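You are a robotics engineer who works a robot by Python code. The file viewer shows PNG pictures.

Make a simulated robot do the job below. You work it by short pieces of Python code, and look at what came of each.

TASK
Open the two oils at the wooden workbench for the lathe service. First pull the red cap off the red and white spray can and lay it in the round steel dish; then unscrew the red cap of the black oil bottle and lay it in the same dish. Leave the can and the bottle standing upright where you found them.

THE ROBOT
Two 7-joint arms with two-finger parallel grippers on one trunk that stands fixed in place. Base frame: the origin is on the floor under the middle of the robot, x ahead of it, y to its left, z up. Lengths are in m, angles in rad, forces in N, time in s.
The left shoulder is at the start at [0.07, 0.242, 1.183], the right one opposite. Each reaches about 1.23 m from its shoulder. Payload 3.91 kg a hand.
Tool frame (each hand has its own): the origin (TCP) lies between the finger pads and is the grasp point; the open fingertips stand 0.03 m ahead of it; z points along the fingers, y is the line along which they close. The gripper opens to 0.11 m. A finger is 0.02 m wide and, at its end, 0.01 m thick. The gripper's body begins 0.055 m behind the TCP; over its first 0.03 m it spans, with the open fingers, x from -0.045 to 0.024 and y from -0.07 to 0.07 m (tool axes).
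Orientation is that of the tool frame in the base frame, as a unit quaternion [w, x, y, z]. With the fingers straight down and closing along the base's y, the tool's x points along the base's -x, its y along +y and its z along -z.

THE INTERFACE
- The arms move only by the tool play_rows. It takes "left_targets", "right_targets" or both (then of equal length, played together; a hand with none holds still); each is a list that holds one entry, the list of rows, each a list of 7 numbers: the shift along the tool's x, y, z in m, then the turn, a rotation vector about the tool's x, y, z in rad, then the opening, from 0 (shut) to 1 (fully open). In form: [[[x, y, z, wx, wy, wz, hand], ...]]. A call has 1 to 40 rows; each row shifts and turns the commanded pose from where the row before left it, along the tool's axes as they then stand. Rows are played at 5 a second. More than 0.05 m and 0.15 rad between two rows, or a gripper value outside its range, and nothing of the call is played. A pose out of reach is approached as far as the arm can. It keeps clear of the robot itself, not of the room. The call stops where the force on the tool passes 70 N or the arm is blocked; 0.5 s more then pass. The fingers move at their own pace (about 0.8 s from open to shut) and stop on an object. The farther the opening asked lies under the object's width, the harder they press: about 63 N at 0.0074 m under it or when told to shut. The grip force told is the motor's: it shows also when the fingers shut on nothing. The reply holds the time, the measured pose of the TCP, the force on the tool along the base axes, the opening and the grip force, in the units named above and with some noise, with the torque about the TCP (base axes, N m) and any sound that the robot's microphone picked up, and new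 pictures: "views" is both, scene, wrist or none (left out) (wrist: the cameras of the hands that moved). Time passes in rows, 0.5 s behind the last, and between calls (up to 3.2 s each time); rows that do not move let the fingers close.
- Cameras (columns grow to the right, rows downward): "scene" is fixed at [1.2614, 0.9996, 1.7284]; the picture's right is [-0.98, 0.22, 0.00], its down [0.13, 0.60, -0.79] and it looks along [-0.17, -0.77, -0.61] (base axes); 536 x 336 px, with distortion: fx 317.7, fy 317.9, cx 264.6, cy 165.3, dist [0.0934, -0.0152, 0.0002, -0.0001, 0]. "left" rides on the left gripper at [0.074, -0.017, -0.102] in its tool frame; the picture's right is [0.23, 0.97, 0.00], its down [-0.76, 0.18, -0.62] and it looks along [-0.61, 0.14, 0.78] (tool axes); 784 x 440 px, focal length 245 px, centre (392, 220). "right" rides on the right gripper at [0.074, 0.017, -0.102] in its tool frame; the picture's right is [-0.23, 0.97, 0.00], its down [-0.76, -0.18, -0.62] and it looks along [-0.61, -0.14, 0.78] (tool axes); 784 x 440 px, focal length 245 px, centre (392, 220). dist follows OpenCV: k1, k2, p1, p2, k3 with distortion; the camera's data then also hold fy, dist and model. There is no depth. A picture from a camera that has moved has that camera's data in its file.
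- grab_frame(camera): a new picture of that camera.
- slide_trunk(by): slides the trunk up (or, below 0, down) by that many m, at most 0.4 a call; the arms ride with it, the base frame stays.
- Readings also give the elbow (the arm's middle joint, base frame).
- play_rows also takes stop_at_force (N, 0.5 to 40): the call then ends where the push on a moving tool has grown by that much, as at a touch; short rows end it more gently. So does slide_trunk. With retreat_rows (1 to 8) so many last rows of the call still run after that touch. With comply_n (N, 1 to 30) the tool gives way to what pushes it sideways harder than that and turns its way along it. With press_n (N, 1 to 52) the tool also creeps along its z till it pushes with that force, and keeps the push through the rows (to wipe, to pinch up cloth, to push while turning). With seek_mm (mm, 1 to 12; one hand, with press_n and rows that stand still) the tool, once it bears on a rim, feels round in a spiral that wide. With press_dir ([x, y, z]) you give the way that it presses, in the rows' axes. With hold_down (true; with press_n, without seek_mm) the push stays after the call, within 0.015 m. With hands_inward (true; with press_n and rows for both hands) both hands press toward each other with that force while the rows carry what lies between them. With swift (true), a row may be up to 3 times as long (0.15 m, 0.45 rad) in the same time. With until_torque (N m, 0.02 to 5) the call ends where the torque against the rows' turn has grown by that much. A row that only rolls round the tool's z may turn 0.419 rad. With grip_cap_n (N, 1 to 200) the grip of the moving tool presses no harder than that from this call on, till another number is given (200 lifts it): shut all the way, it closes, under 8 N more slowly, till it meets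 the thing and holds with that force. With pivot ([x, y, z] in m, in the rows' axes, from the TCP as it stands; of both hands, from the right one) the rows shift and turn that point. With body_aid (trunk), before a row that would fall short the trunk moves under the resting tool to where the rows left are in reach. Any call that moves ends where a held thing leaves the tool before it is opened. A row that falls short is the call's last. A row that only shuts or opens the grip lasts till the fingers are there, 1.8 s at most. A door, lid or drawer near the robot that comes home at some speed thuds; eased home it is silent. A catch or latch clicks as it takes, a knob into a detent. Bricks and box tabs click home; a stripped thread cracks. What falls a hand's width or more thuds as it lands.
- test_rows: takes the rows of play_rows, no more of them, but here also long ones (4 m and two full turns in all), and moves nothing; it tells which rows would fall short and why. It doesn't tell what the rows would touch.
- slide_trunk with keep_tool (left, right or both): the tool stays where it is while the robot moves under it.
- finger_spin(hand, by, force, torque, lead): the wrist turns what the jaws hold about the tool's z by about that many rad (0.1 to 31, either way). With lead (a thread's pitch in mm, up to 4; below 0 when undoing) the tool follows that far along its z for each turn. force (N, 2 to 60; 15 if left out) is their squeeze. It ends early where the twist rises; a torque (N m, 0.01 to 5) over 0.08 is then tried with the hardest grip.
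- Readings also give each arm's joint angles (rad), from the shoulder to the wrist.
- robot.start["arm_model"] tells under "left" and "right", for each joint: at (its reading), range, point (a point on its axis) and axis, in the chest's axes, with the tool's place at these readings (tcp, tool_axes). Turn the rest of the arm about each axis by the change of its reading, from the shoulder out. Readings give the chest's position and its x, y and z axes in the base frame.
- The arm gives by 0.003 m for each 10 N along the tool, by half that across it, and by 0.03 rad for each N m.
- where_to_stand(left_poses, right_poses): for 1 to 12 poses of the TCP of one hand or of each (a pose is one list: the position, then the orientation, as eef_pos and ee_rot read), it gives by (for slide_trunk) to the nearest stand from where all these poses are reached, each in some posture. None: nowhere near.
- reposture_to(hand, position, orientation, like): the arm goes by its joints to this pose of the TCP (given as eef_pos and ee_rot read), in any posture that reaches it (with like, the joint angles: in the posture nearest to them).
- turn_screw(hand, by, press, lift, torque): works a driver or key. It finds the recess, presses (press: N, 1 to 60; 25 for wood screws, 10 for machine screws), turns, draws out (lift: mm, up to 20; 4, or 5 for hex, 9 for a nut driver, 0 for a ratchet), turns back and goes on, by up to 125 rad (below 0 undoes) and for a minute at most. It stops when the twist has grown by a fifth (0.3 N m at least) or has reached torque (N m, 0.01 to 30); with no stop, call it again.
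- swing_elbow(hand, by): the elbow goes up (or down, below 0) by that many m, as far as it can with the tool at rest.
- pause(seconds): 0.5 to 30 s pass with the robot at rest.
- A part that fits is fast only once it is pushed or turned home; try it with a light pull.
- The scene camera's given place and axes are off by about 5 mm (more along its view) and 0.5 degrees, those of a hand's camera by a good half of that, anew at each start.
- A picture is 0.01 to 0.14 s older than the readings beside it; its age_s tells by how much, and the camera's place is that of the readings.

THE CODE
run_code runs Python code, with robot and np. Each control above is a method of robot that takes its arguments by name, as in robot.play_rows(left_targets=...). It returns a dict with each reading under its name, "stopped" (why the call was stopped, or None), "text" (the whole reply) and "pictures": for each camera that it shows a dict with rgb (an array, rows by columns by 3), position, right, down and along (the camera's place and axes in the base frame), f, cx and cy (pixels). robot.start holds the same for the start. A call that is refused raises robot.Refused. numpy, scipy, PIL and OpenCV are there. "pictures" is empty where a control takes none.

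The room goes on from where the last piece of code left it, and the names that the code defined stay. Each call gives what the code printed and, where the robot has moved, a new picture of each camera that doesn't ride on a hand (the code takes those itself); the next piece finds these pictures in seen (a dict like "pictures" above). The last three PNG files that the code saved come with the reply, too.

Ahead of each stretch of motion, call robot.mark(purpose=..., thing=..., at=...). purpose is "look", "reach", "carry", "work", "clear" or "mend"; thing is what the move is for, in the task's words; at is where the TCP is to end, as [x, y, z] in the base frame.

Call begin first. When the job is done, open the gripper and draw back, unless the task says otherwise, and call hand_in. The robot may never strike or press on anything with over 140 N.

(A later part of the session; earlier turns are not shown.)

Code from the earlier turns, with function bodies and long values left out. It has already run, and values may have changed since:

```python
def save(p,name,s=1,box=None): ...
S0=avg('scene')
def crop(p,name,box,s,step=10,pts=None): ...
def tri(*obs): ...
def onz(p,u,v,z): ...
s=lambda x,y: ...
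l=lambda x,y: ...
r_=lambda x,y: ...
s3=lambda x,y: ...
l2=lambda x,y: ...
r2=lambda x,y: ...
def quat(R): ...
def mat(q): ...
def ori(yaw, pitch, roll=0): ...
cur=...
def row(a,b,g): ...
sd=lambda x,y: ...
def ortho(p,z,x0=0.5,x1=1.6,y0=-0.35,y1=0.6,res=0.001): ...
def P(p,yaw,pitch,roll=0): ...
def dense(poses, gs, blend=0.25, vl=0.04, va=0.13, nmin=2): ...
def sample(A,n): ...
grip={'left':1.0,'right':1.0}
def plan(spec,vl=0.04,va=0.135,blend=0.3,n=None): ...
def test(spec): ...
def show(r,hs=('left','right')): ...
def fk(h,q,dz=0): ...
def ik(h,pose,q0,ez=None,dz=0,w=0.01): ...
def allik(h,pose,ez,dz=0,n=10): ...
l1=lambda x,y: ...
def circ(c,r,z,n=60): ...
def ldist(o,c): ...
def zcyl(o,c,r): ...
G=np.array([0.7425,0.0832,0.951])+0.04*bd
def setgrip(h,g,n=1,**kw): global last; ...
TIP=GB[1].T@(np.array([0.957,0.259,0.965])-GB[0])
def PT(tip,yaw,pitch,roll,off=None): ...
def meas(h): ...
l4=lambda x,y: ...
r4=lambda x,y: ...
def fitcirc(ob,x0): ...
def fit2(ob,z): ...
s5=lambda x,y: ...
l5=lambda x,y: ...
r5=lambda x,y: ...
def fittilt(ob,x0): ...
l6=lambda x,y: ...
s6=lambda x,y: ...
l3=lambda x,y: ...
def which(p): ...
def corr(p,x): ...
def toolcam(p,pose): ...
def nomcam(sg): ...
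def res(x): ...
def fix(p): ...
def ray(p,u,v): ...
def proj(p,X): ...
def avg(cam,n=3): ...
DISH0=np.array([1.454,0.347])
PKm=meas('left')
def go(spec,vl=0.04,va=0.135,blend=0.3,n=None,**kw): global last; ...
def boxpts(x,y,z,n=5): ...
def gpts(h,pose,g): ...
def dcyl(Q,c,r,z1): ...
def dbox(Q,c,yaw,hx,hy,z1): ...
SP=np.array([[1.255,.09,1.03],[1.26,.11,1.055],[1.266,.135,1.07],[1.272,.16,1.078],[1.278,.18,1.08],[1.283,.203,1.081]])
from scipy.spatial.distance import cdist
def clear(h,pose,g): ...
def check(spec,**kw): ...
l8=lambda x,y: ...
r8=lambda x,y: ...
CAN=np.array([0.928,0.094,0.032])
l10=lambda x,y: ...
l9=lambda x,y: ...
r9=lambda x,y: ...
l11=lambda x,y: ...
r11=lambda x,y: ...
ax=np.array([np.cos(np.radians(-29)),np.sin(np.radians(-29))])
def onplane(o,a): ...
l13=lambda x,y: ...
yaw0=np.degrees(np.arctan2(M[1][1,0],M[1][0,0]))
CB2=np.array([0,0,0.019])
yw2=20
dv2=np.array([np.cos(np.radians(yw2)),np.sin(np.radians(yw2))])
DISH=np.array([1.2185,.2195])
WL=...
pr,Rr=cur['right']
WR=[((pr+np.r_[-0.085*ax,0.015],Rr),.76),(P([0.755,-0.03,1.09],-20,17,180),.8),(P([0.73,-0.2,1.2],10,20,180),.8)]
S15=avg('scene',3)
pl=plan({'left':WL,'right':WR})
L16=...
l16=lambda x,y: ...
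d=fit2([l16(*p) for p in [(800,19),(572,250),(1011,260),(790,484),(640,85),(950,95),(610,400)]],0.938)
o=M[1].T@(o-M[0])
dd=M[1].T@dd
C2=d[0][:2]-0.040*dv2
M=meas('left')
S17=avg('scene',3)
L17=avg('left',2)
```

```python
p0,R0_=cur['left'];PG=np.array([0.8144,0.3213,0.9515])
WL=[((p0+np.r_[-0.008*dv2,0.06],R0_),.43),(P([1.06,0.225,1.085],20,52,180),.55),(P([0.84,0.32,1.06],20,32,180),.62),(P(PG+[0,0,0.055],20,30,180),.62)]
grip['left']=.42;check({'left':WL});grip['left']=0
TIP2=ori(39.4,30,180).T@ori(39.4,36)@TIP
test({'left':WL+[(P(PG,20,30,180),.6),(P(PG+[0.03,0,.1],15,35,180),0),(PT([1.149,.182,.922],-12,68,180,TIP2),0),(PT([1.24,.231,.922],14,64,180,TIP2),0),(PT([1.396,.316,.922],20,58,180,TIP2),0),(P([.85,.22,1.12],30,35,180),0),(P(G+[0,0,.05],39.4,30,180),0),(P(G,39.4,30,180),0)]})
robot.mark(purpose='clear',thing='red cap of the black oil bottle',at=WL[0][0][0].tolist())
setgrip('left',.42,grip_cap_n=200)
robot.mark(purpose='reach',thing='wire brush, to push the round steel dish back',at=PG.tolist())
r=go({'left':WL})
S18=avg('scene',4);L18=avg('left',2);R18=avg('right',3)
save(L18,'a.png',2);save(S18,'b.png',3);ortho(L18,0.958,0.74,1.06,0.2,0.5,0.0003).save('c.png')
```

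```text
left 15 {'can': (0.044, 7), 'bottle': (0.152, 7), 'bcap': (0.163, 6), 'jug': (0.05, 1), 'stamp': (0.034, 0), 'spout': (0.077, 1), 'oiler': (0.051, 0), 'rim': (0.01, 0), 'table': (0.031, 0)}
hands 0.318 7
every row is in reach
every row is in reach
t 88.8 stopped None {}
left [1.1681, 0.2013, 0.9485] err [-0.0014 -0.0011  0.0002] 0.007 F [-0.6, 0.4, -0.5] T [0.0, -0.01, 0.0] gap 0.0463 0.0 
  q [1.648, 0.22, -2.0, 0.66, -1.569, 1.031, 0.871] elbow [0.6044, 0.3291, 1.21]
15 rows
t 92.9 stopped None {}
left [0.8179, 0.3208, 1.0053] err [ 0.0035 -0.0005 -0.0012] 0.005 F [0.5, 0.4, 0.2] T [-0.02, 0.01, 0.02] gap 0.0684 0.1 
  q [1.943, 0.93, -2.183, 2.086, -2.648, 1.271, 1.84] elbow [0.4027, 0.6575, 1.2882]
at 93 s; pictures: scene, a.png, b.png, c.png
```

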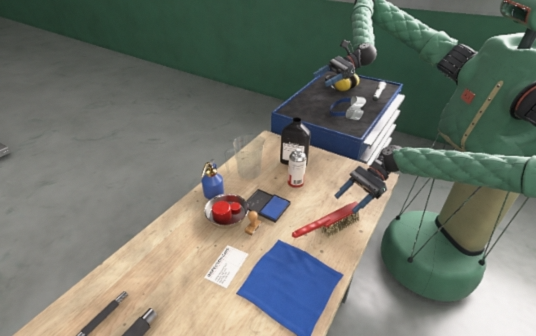

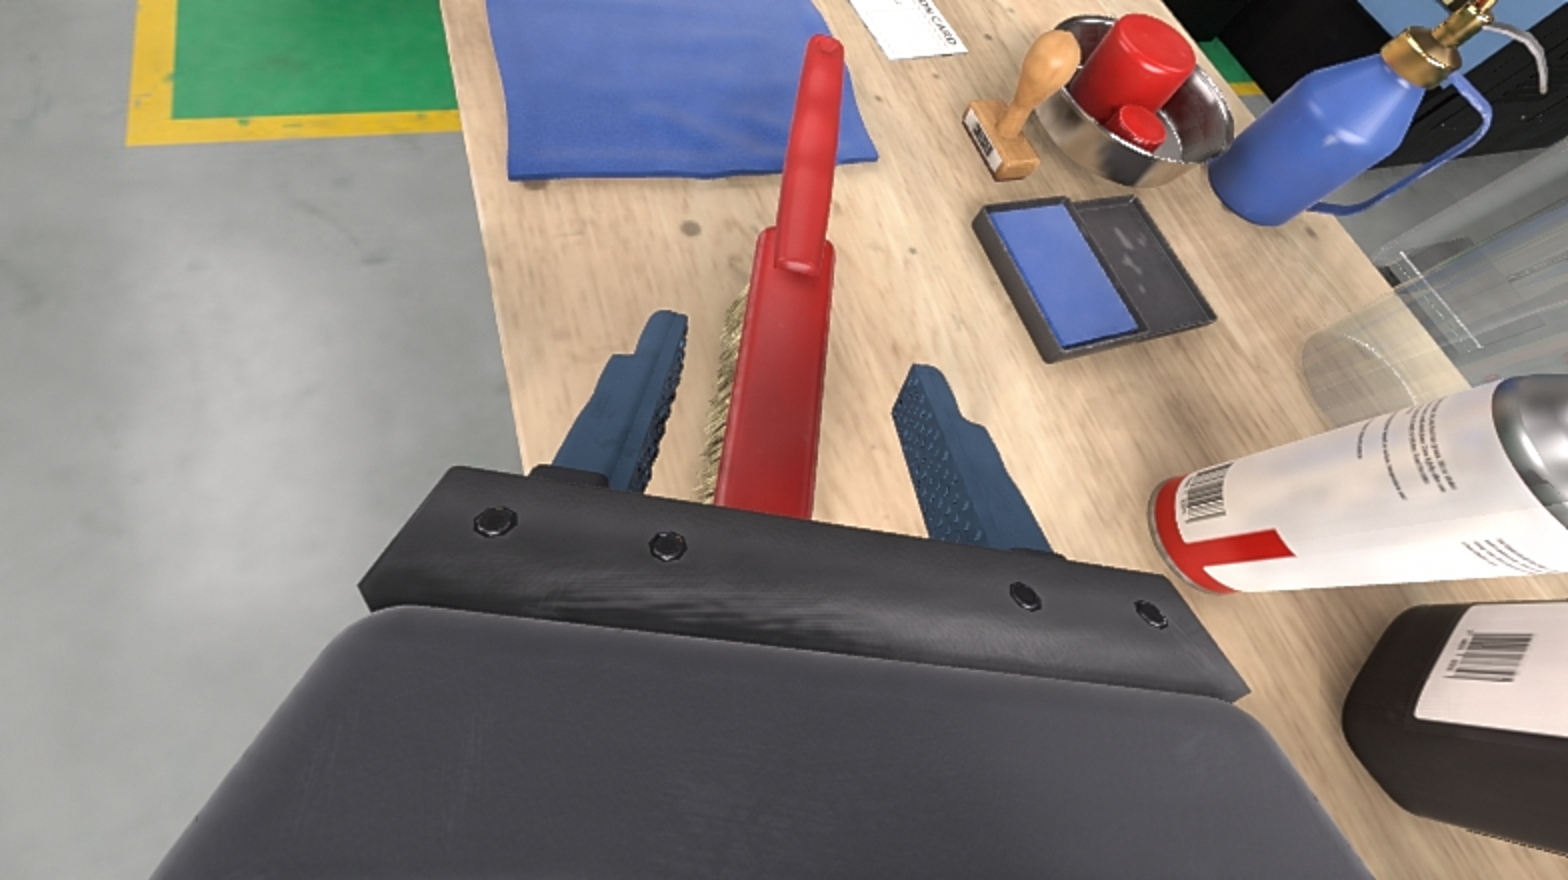

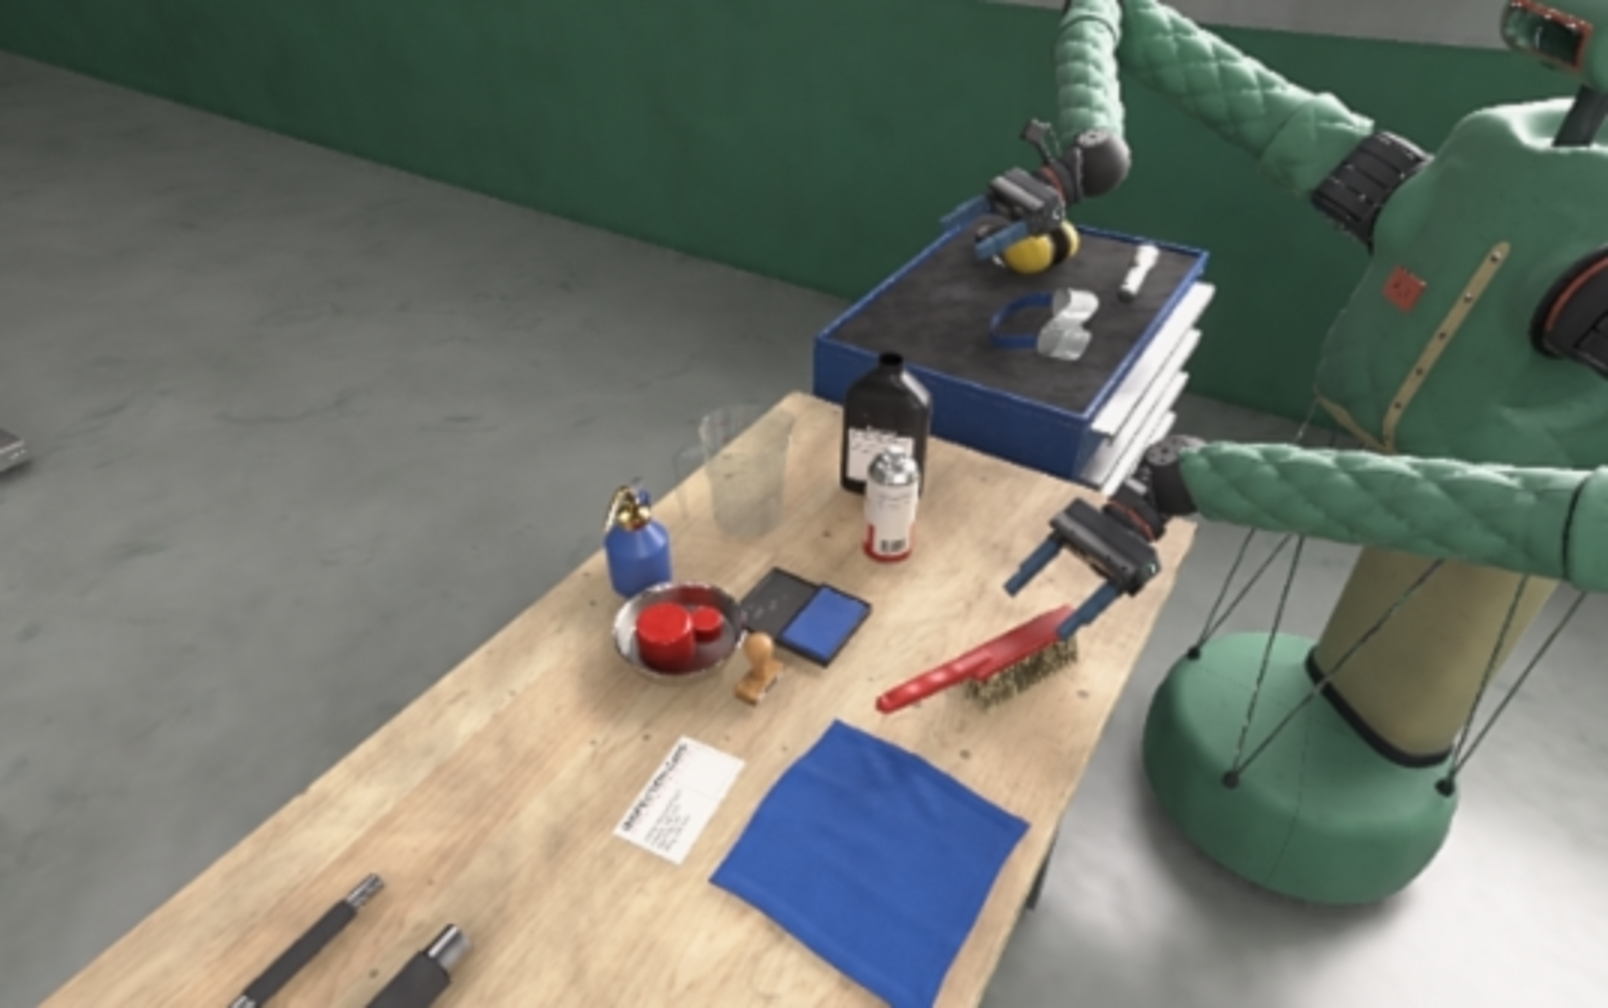

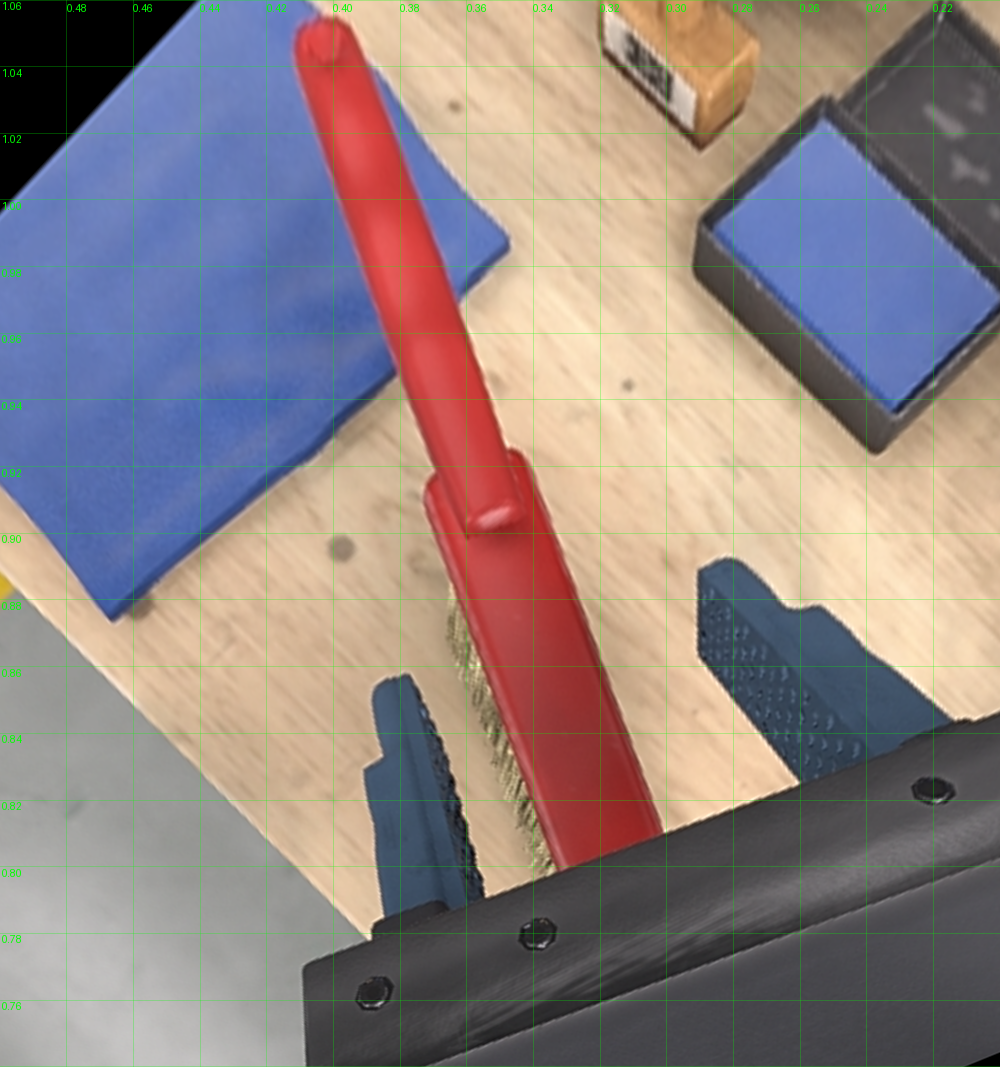

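```python
l18=lambda x,y:(L18,x/2-.5,y/2-.5)
tb=tri(l18(825,44),(S18,885/3-.5,704/3-.5));print('tip ring',tb)
r=go({'left':[(P(PG,20,30,180),.6)]},vl=0.02)
if not r['stopped'] and np.linalg.norm(r['left_force'])<4: setgrip('left',0)
GB2=meas('left');b20=np.array([np.cos(np.radians(20)),np.sin(np.radians(20)),0]);l20=np.array([-b20[1],b20[0],0])
tipw=PKm[0]+PKm[1]@TIP;print(tipw)
TC=GB2[1].T@(tipw-0.008*b20-GB2[0]);TC[1]=0;print(TC)
BRP=np.array([GB2[1].T@(a*b20+b*l20+[0,0,c-0.9525]) for a in np.linspace(-.04,.115,8) for b in (-.028,0,.028) for c in (.899,.93,.957)]+[GB2[1].T@(a*b20+b*l20+[0,0,c-0.9525]) for a in np.linspace(.12,.2,4) for b in (-.01,.01) for c in (.953,.97)])
def bclear(pose):
    Q=pose[0]+BRP@pose[1].T
    return dict(can=dcyl(Q,CAN[:2],.032,1.07),stamp=dcyl(Q,[1.138,.289],.015,.974),sbase=dbox(Q,np.array([1.14,.287]),40,.03,.014,.92),pad=dbox(Q,np.array([1.053,.222]),45,.056,.038,.916),spout=cdist(Q,SP).min(),table=Q[:,2].min()-.899)
def bcheck(W,**kw):
    cs=[bclear(p) for p in plan({'left':W},**kw)['left'][1]];print('brush',{k:(round(float(min(c[k] for c in cs)),3),int(np.argmin([c[k] for c in cs]))) for k in cs[0]})
u=(DISH0-DISH)/np.linalg.norm(DISH0-DISH);print(u)
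T0=DISH-0.088*u
WL=[(P(PG+[0.005,0,0.08],19,31,180),0),(PT([1.09,0.26,1.04],-5,45,180,TC),0),(PT([T0[0]-0.012,T0[1],0.96],-10,66,180,TC),0),(PT([*T0,0.922],-10,68,180,TC),0)]
check({'left':WL});bcheck(WL)
WP=[(PT([*(T0+0.07*u),0.922],3,66,180,TC),0),(PT([*(T0+0.14*u),0.922],16,63,180,TC),0),(PT([*(T0+0.21*u),0.922],20,60,180,TC),0),(PT([*(T0+0.28*u),0.922],18,57,180,TC),0)]
check({'left':WL+WP});bcheck(WL+WP)
for w in WP: print({k:round(float(v),3) for k,v in bclear(w[0]).items()})
```

```text
tip ring (array([1.0301, 0.3998, 0.967 ]), [0.0006, 0.0006])
5 rows
t 94.3 stopped None {}
left [0.8155, 0.3207, 0.9508] err [ 0.0011 -0.0006 -0.0007] 0.005 F [0.0, 0.1, 0.0] T [-0.03, 0.01, 0.0] gap 0.0655 0.0 
  q [1.873, 0.913, -2.215, 2.07, -2.731, 1.264, 1.909] elbow [0.4153, 0.6497, 1.2638]
t 95.1 stopped None {}
left [0.8156, 0.3222, 0.95] err [ 0.0012  0.0009 -0.0015] 0.007 F [0.8, 1.0, 2.5] T [0.04, -0.07, 0.04] gap 0.0355 62.3 
  q [1.869, 0.911, -2.211, 2.068, -2.738, 1.265, 1.916] elbow [0.413, 0.6518, 1.2631]
[1.03622004 0.40267824 0.96550402]
[0.12567168 0.         0.18948215]
[0.87938969 0.4761027 ]
left 12 {'can': (0.035, 11), 'bottle': (0.139, 11), 'bcap': (0.163, 11), 'jug': (0.153, 11), 'stamp': (0.168, 11), 'spout': (0.278, 11), 'oiler': (0.262, 11), 'rim': (0.188, 11), 'table': (0.041, 0)}
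hands 0.322 9
every row is in reach
brush {'can': (0.059, 11), 'stamp': (0.069, 7), 'sbase': (0.066, 11), 'pad': (0.021, 11), 'spout': (0.18, 10), 'table': (0.011, 0)}
left 18 {'can': (0.011, 11), 'bottle': (0.134, 10), 'bcap': (0.145, 12), 'jug': (0.063, 14), 'stamp': (0.043, 16), 'spout': (0.068, 17), 'oiler': (0.096, 17), 'rim': (0.052, 17), 'table': (0.043, 0)}
hands 0.321 9
every row is in reach
brush {'can': (0.047, 11), 'stamp': (0.014, 17), 'sbase': (0.022, 13), 'pad': (0.013, 12), 'spout': (0.101, 17), 'table': (0.012, 0)}
{'can': 0.046, 'stamp': 0.05, 'sbase': 0.051, 'pad': 0.017, 'spout': 0.159, 'table': 0.027}
{'can': 0.074, 'stamp': 0.035, 'sbase': 0.023, 'pad': 0.015, 'spout': 0.139, 'table': 0.025}
{'can': 0.14, 'stamp': 0.032, 'sbase': 0.036, 'pad': 0.042, 'spout': 0.116, 'table': 0.02}
{'can': 0.206, 'stamp': 0.014, 'sbase': 0.038, 'pad': 0.065, 'spout': 0.101, 'table': 0.013}
at 95 s; pictures: scene
```

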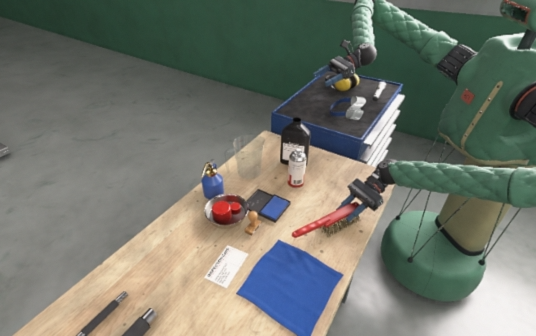

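```python
WL=[(P(PG+[0.005,0,0.08],19,31,180),0),(PT([1.09,0.26,1.04],-5,45,180,TC),0),(PT([T0[0]-0.012,T0[1],0.96],-12,66,180,TC),0),(PT([*T0,0.922],-12,68,180,TC),0)]
robot.mark(purpose='carry',thing='wire brush, handle behind the round steel dish',at=WL[-1][0][0].tolist())
r=go({'left':WL},vl=0.03,va=0.1)
from scipy.ndimage import map_coordinates,gaussian_filter
def redness(p): a=p['rgb'].astype(float);return (a[...,0]-np.maximum(a[...,1],a[...,2]))/(a[...,0]+20)
def look(guess,name='b.png'):
    S=avg('scene',4);M=meas('left');tc=M[0]+M[1]@TC
    # rim fit by edge strength
    im=gaussian_filter(S['rgb'].astype(float),(0.6,0.6,0));w=np.abs(im[...,1]-im[...,2])/(im.mean(2)+10)
    best=None
    for dx in np.arange(-.02,.0201,.001):
        for dy in np.arange(-.02,.0201,.001):
            c=guess+[dx,dy];a=proj(S,np.r_[circ(c,.071,.938),circ(c,.079,.938)]);v=np.minimum(map_coordinates(w,[a[:,1],a[:,0]],order=1),0.13)
            sc=(v[60:]-v[:60]).sum()
            if best is None or sc>best[0]:best=(sc,c)
    D=best[1];n=D-tc[:2]
    print('dish',D.round(4),'tip',tc.round(4),'dist',np.linalg.norm(n).round(4),'n',np.degrees(np.arctan2(n[1],n[0])).round(1),'goal dir',np.degrees(np.arctan2(*(DISH0-D)[::-1])).round(1),'left',np.linalg.norm(DISH0-D).round(3))
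    c=proj(S,[*D,.93])[0].astype(int)
    crop(S,name,(c[0]-45,c[1]-70,c[0]+105,c[1]+45),8,10,proj(S,np.r_[circ(D,.075,.938),[tc]]))
    return D,tc,S
D,tc,S19=look(DISH)
R19=avg('right',2);crop(R19,'c.png',(130,20,400,240),5,20,proj(R19,np.r_[circ(D,.075,.938),[tc]]))
```

```text
15 rows
t 98.7 stopped None {}
left [0.9574, 0.2155, 1.0508] err [-0.0003 -0.0011  0.0002] 0.009 F [-0.2, -1.1, -1.7] T [-0.02, -0.04, 0.01] gap 0.0355 63.4 
  q [1.988, 0.63, -2.119, 1.517, -1.454, 0.977, 0.639] elbow [0.4934, 0.5374, 1.3482]
dish [1.2195 0.2165] tip [1.1418 0.1756 0.9239] dist 0.0878 n 27.7 goal dir 29.1 left 0.268
at 99 s; pictures: scene, b.png, c.png
```

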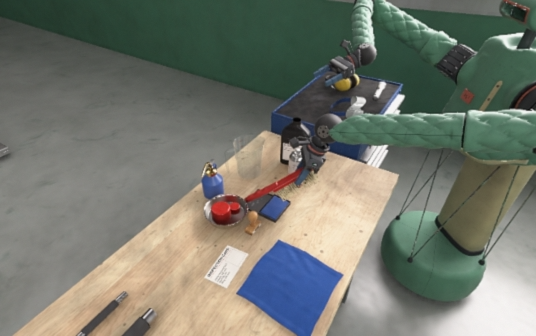

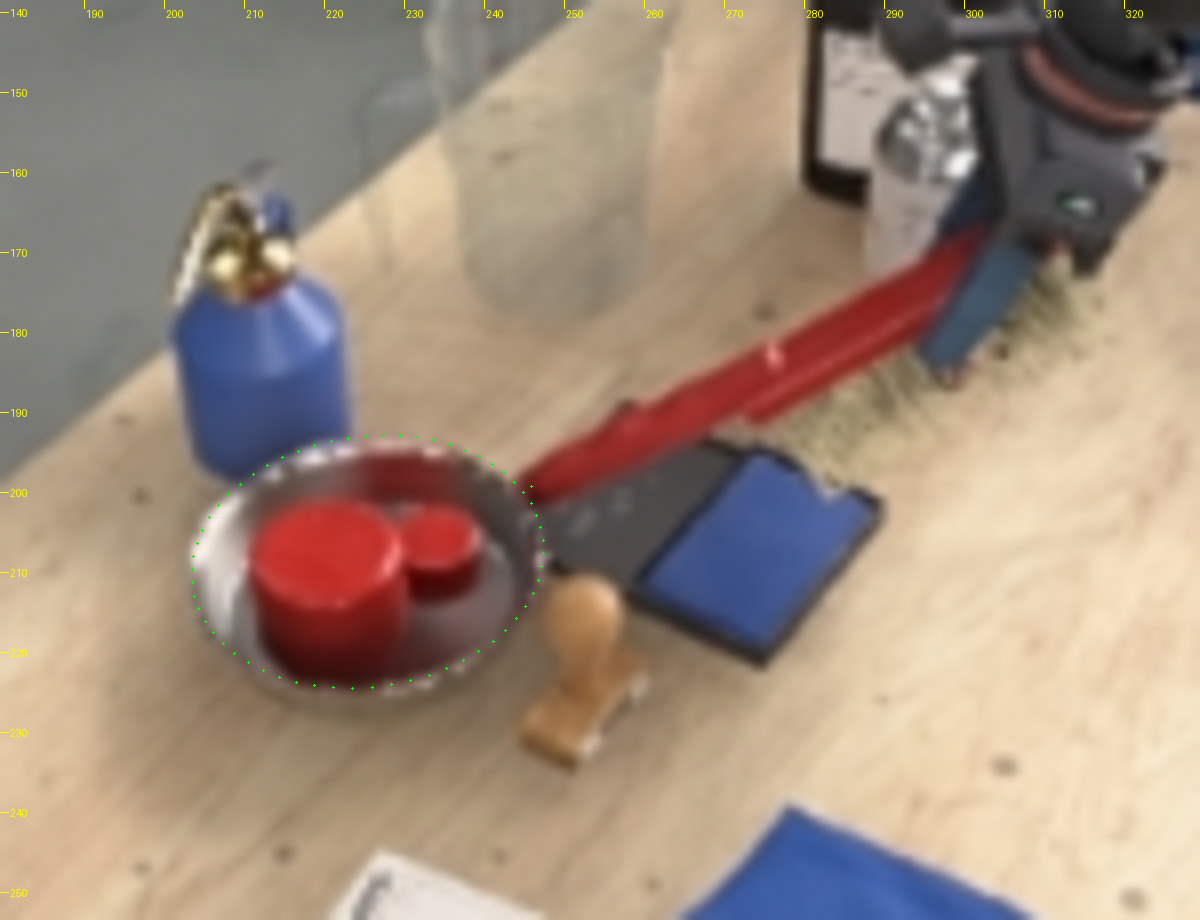

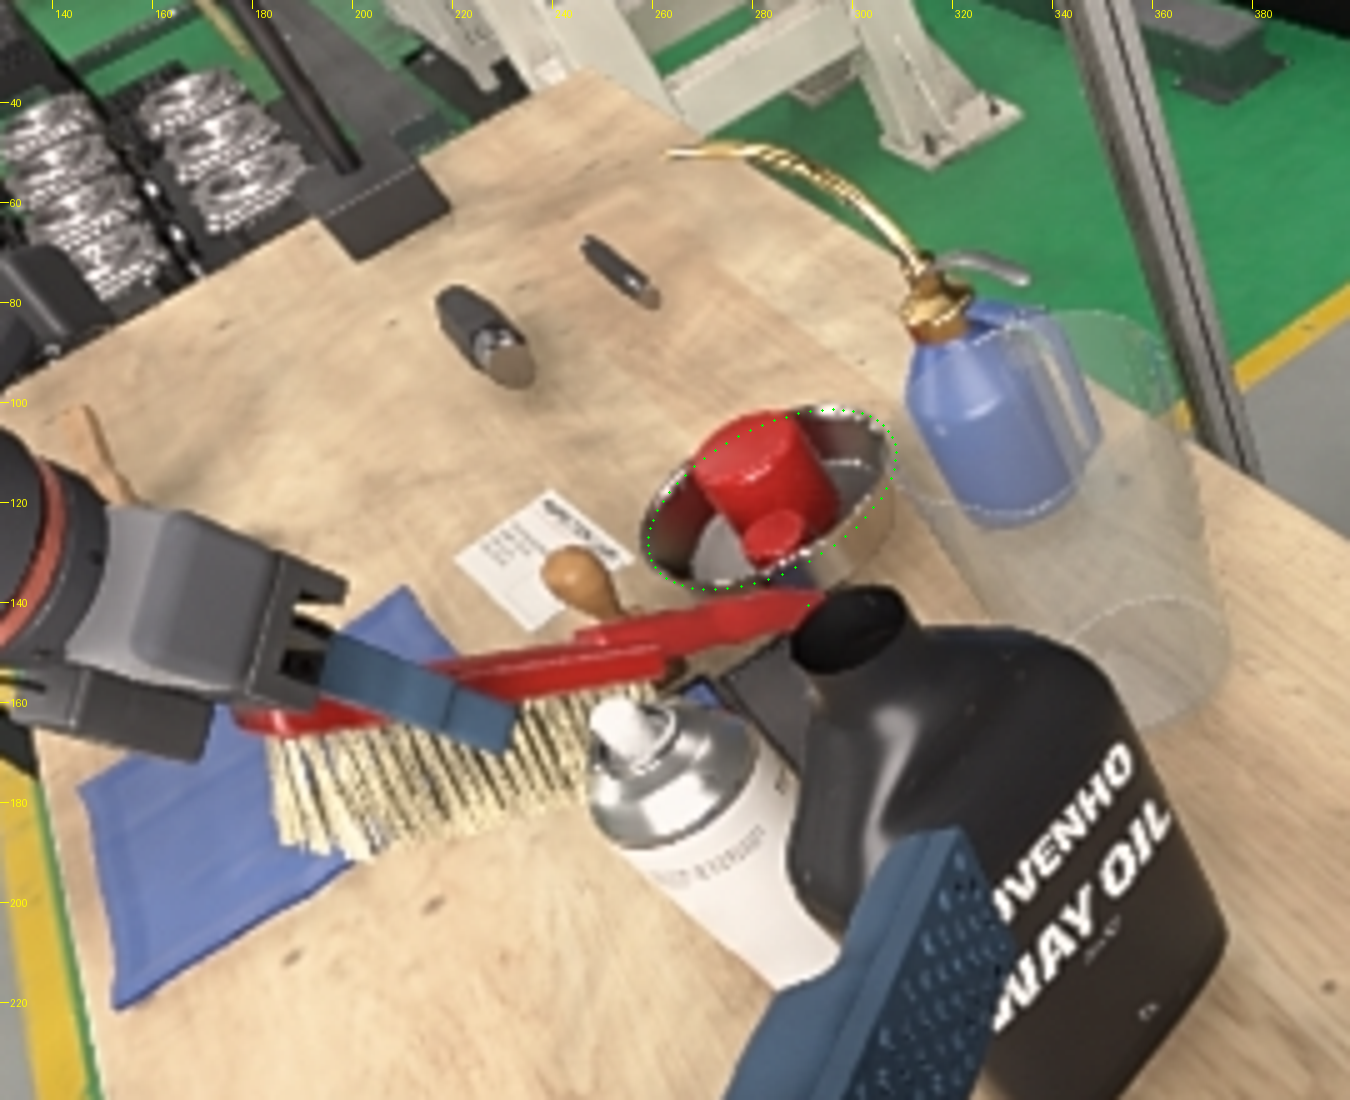

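```python
BI=np.array([-0.001,0.0025])
robot.mark(purpose='work',thing='round steel dish, pushed back to its place with the brush',at=PT([*(T0+0.28*u),0.922],22,57,180,TC)[0].tolist())
T1=T0+0.075*u
r=go({'left':[(PT([*T1,0.920],-2,66,180,TC),0)]},vl=0.012,va=0.04)
D,tc,S19=look(DISH+0.063*u)
R19=avg('right',2);crop(R19,'c.png',(130,20,400,240),5,20,proj(R19,np.r_[circ(D+BI,.075,.938),[tc]]))
```

```text
7 rows
t 100.9 stopped None {}
left [1.0167, 0.2186, 1.0431] err [ 0.0014 -0.0014  0.0011] 0.001 F [-0.7, -1.4, -2.8] T [-0.13, 0.35, -0.18] gap 0.0355 62.7 
  q [1.943, 0.548, -2.121, 1.353, -1.473, 0.983, 0.756] elbow [0.5221, 0.4975, 1.34]
dish [1.2829 0.2505] tip [1.2085 0.2121 0.9212] dist 0.0837 n 27.3 goal dir 29.4 left 0.196
at 101 s; pictures: scene, b.png, c.png
```

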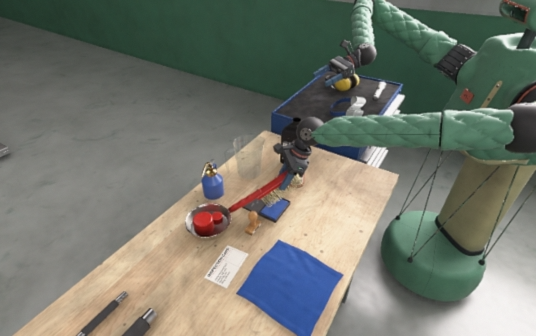

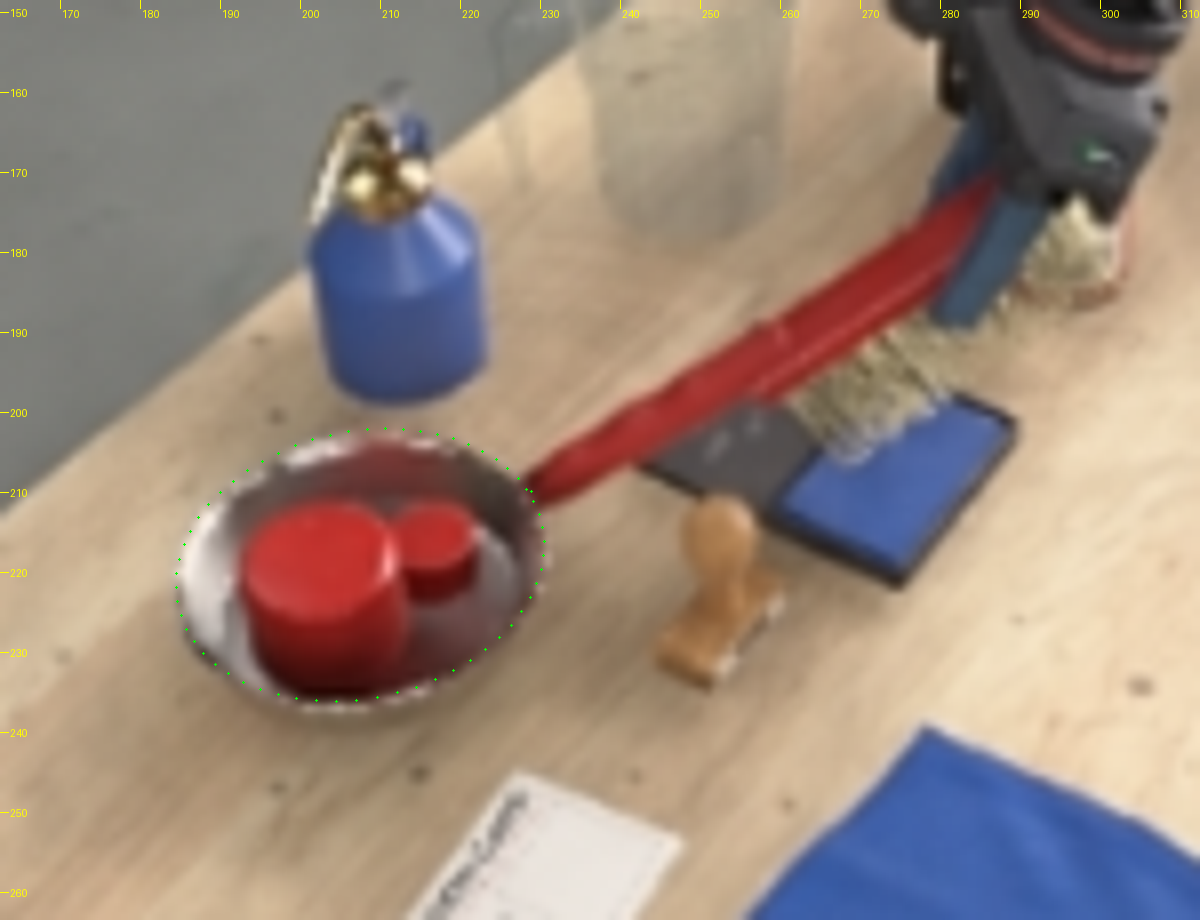

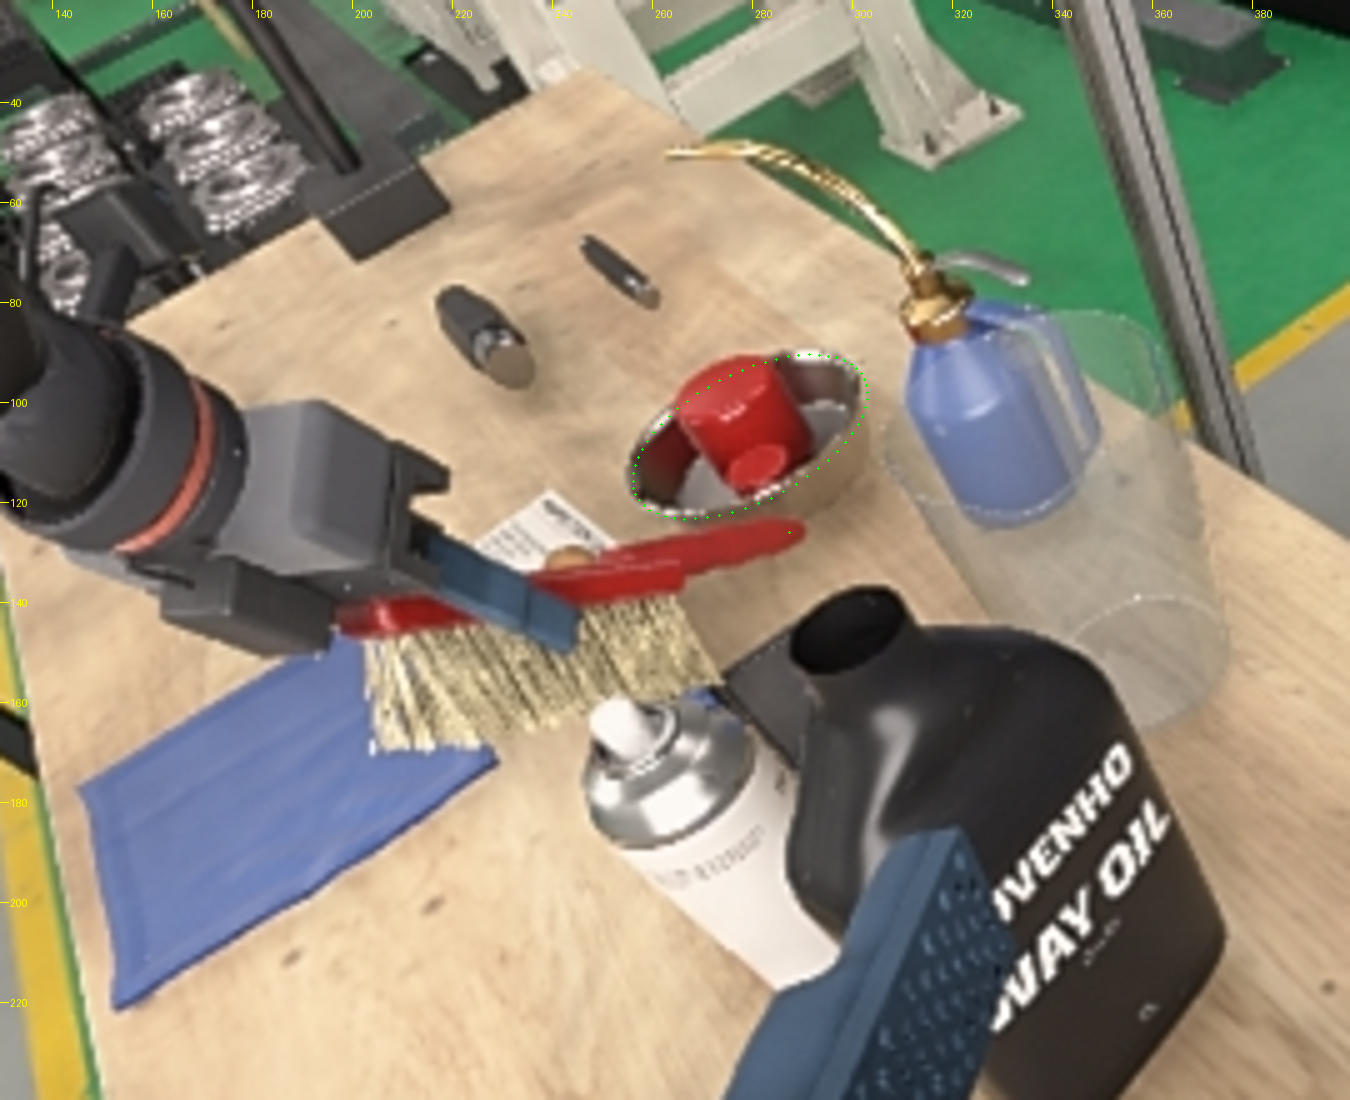

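```python
T2=T1+0.095*u
W=[(PT([*T2,0.921],18,63,180,TC),0)]
bcheck(W,vl=0.012,va=0.05);check({'left':W},vl=0.012,va=0.05)
r=go({'left':W},vl=0.012,va=0.05)
D,tc,S19=look(D+0.095*u)
R19=avg('right',2);crop(R19,'c.png',(130,20,400,240),5,20,proj(R19,np.r_[circ(D+BI,.075,.938),[tc]]))
```

```text
brush {'can': (0.069, 1), 'stamp': (0.026, 3), 'sbase': (0.014, 5), 'pad': (0.013, 3), 'spout': (0.125, 9), 'table': (0.024, 9)}
left 10 {'can': (0.032, 1), 'bottle': (0.157, 0), 'bcap': (0.164, 3), 'jug': (0.061, 9), 'stamp': (0.071, 9), 'spout': (0.141, 9), 'oiler': (0.129, 9), 'rim': (0.075, 9), 'table': (0.103, 9)}
hands 0.354 0
every row is in reach
10 rows
t 103.4 stopped None {}
left [1.101, 0.1975, 1.0342] err [-0.0013  0.0001  0.0014] 0.007 F [-1.3, -1.0, -2.7] T [-0.14, 0.4, -0.03] gap 0.0355 63.6 
  q [1.871, 0.347, -2.155, 1.037, -1.484, 1.031, 1.014] elbow [0.57, 0.3988, 1.3171]
dish [1.3654 0.2967] tip [1.2896 0.2572 0.9221] dist 0.0855 n 27.5 goal dir 29.6 left 0.102
at 103 s; pictures: scene, b.png, c.png
```

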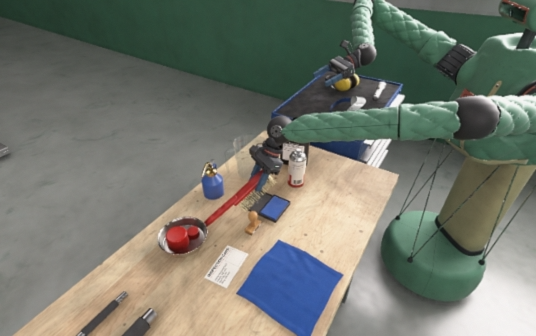

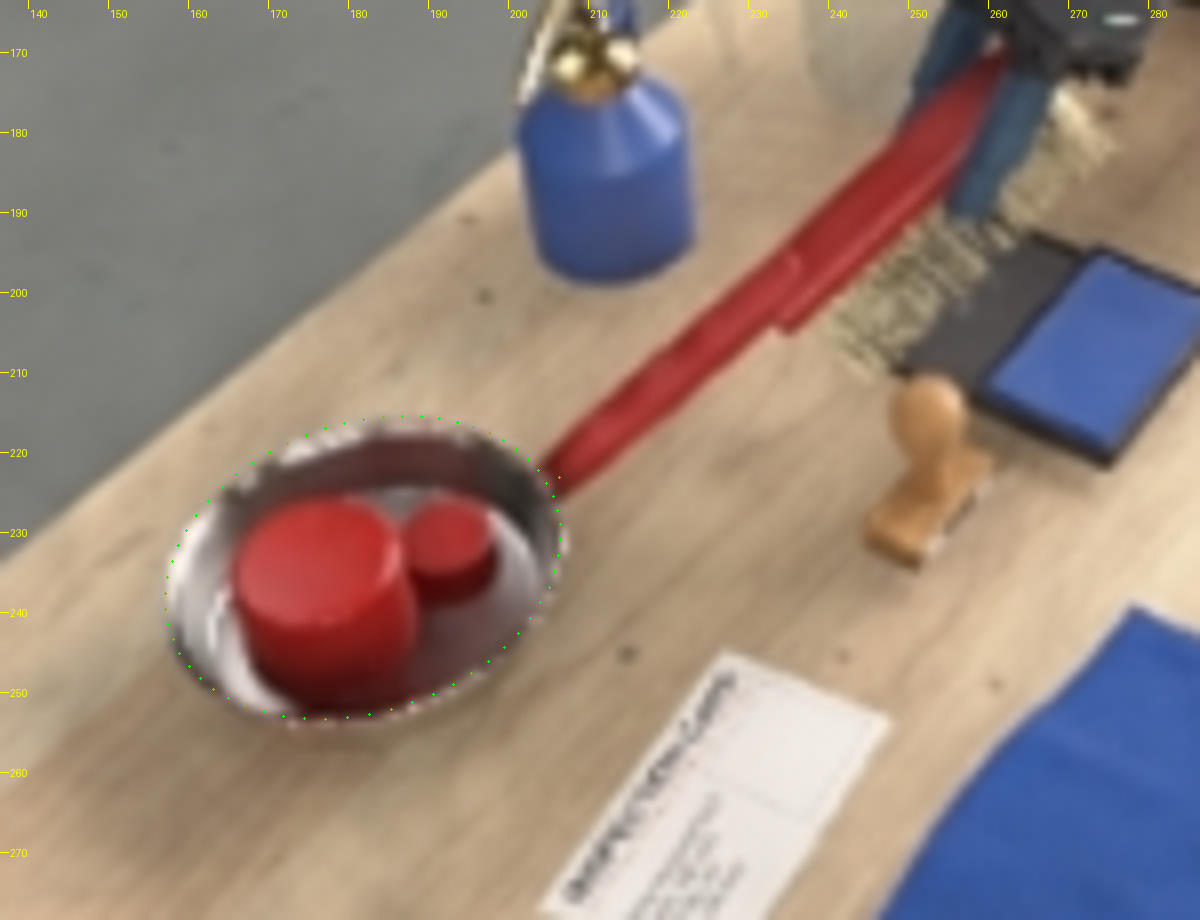

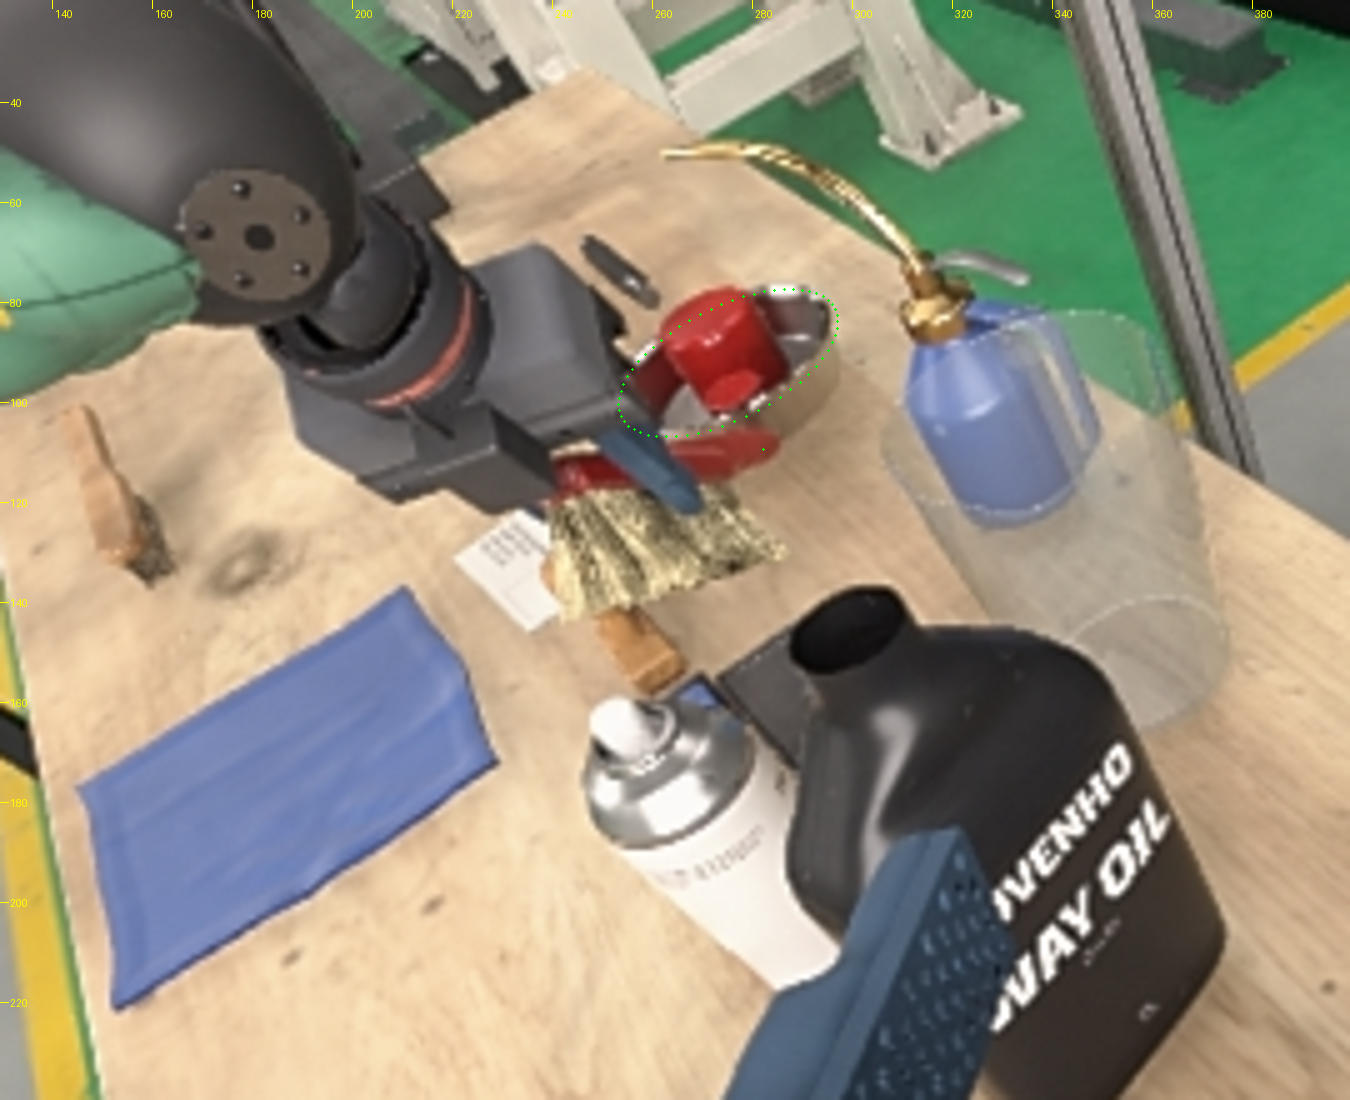

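```python
T3=T2+0.101*u
W=[(PT([*T3,0.921],24,58,180,TC),0)]
bcheck(W,vl=0.012,va=0.05);check({'left':W},vl=0.012,va=0.05)
if robot.test_rows(left_targets=[plan({'left':W},vl=0.012,va=0.05)['left'][0]])['text'].startswith('every'):
    r=go({'left':W},vl=0.012,va=0.05)
    D,tc,S19=look(D+0.101*u)
    crop(S0,'a.png',(106,185,256,300),8,10,proj(S0,circ(D,.075,.938)))
```

```text
brush {'can': (0.108, 0), 'stamp': (0.033, 1), 'sbase': (0.029, 0), 'pad': (0.032, 0), 'spout': (0.095, 9), 'table': (0.014, 9)}
left 10 {'can': (0.087, 0), 'bottle': (0.167, 0), 'bcap': (0.181, 0), 'jug': (0.06, 2), 'stamp': (0.054, 5), 'spout': (0.055, 9), 'oiler': (0.078, 9), 'rim': (0.056, 5), 'table': (0.085, 9)}
hands 0.364 0
every row is in reach
10 rows
t 105.7 stopped None {}
left [1.1891, 0.222, 1.015] err [-0.0012 -0.0004 -0.0001] 0.004 F [-1.0, -0.8, -2.4] T [-0.08, 0.31, -0.01] gap 0.0355 63.0 
  q [1.728, 0.185, -2.129, 0.595, -1.477, 1.019, 0.897] elbow [0.6044, 0.3106, 1.2479]
dish [1.4543 0.3418] tip [1.3785 0.3058 0.9212] dist 0.0839 n 25.4 goal dir 92.9 left 0.005
at 106 s; pictures: scene, b.png, a.png
```

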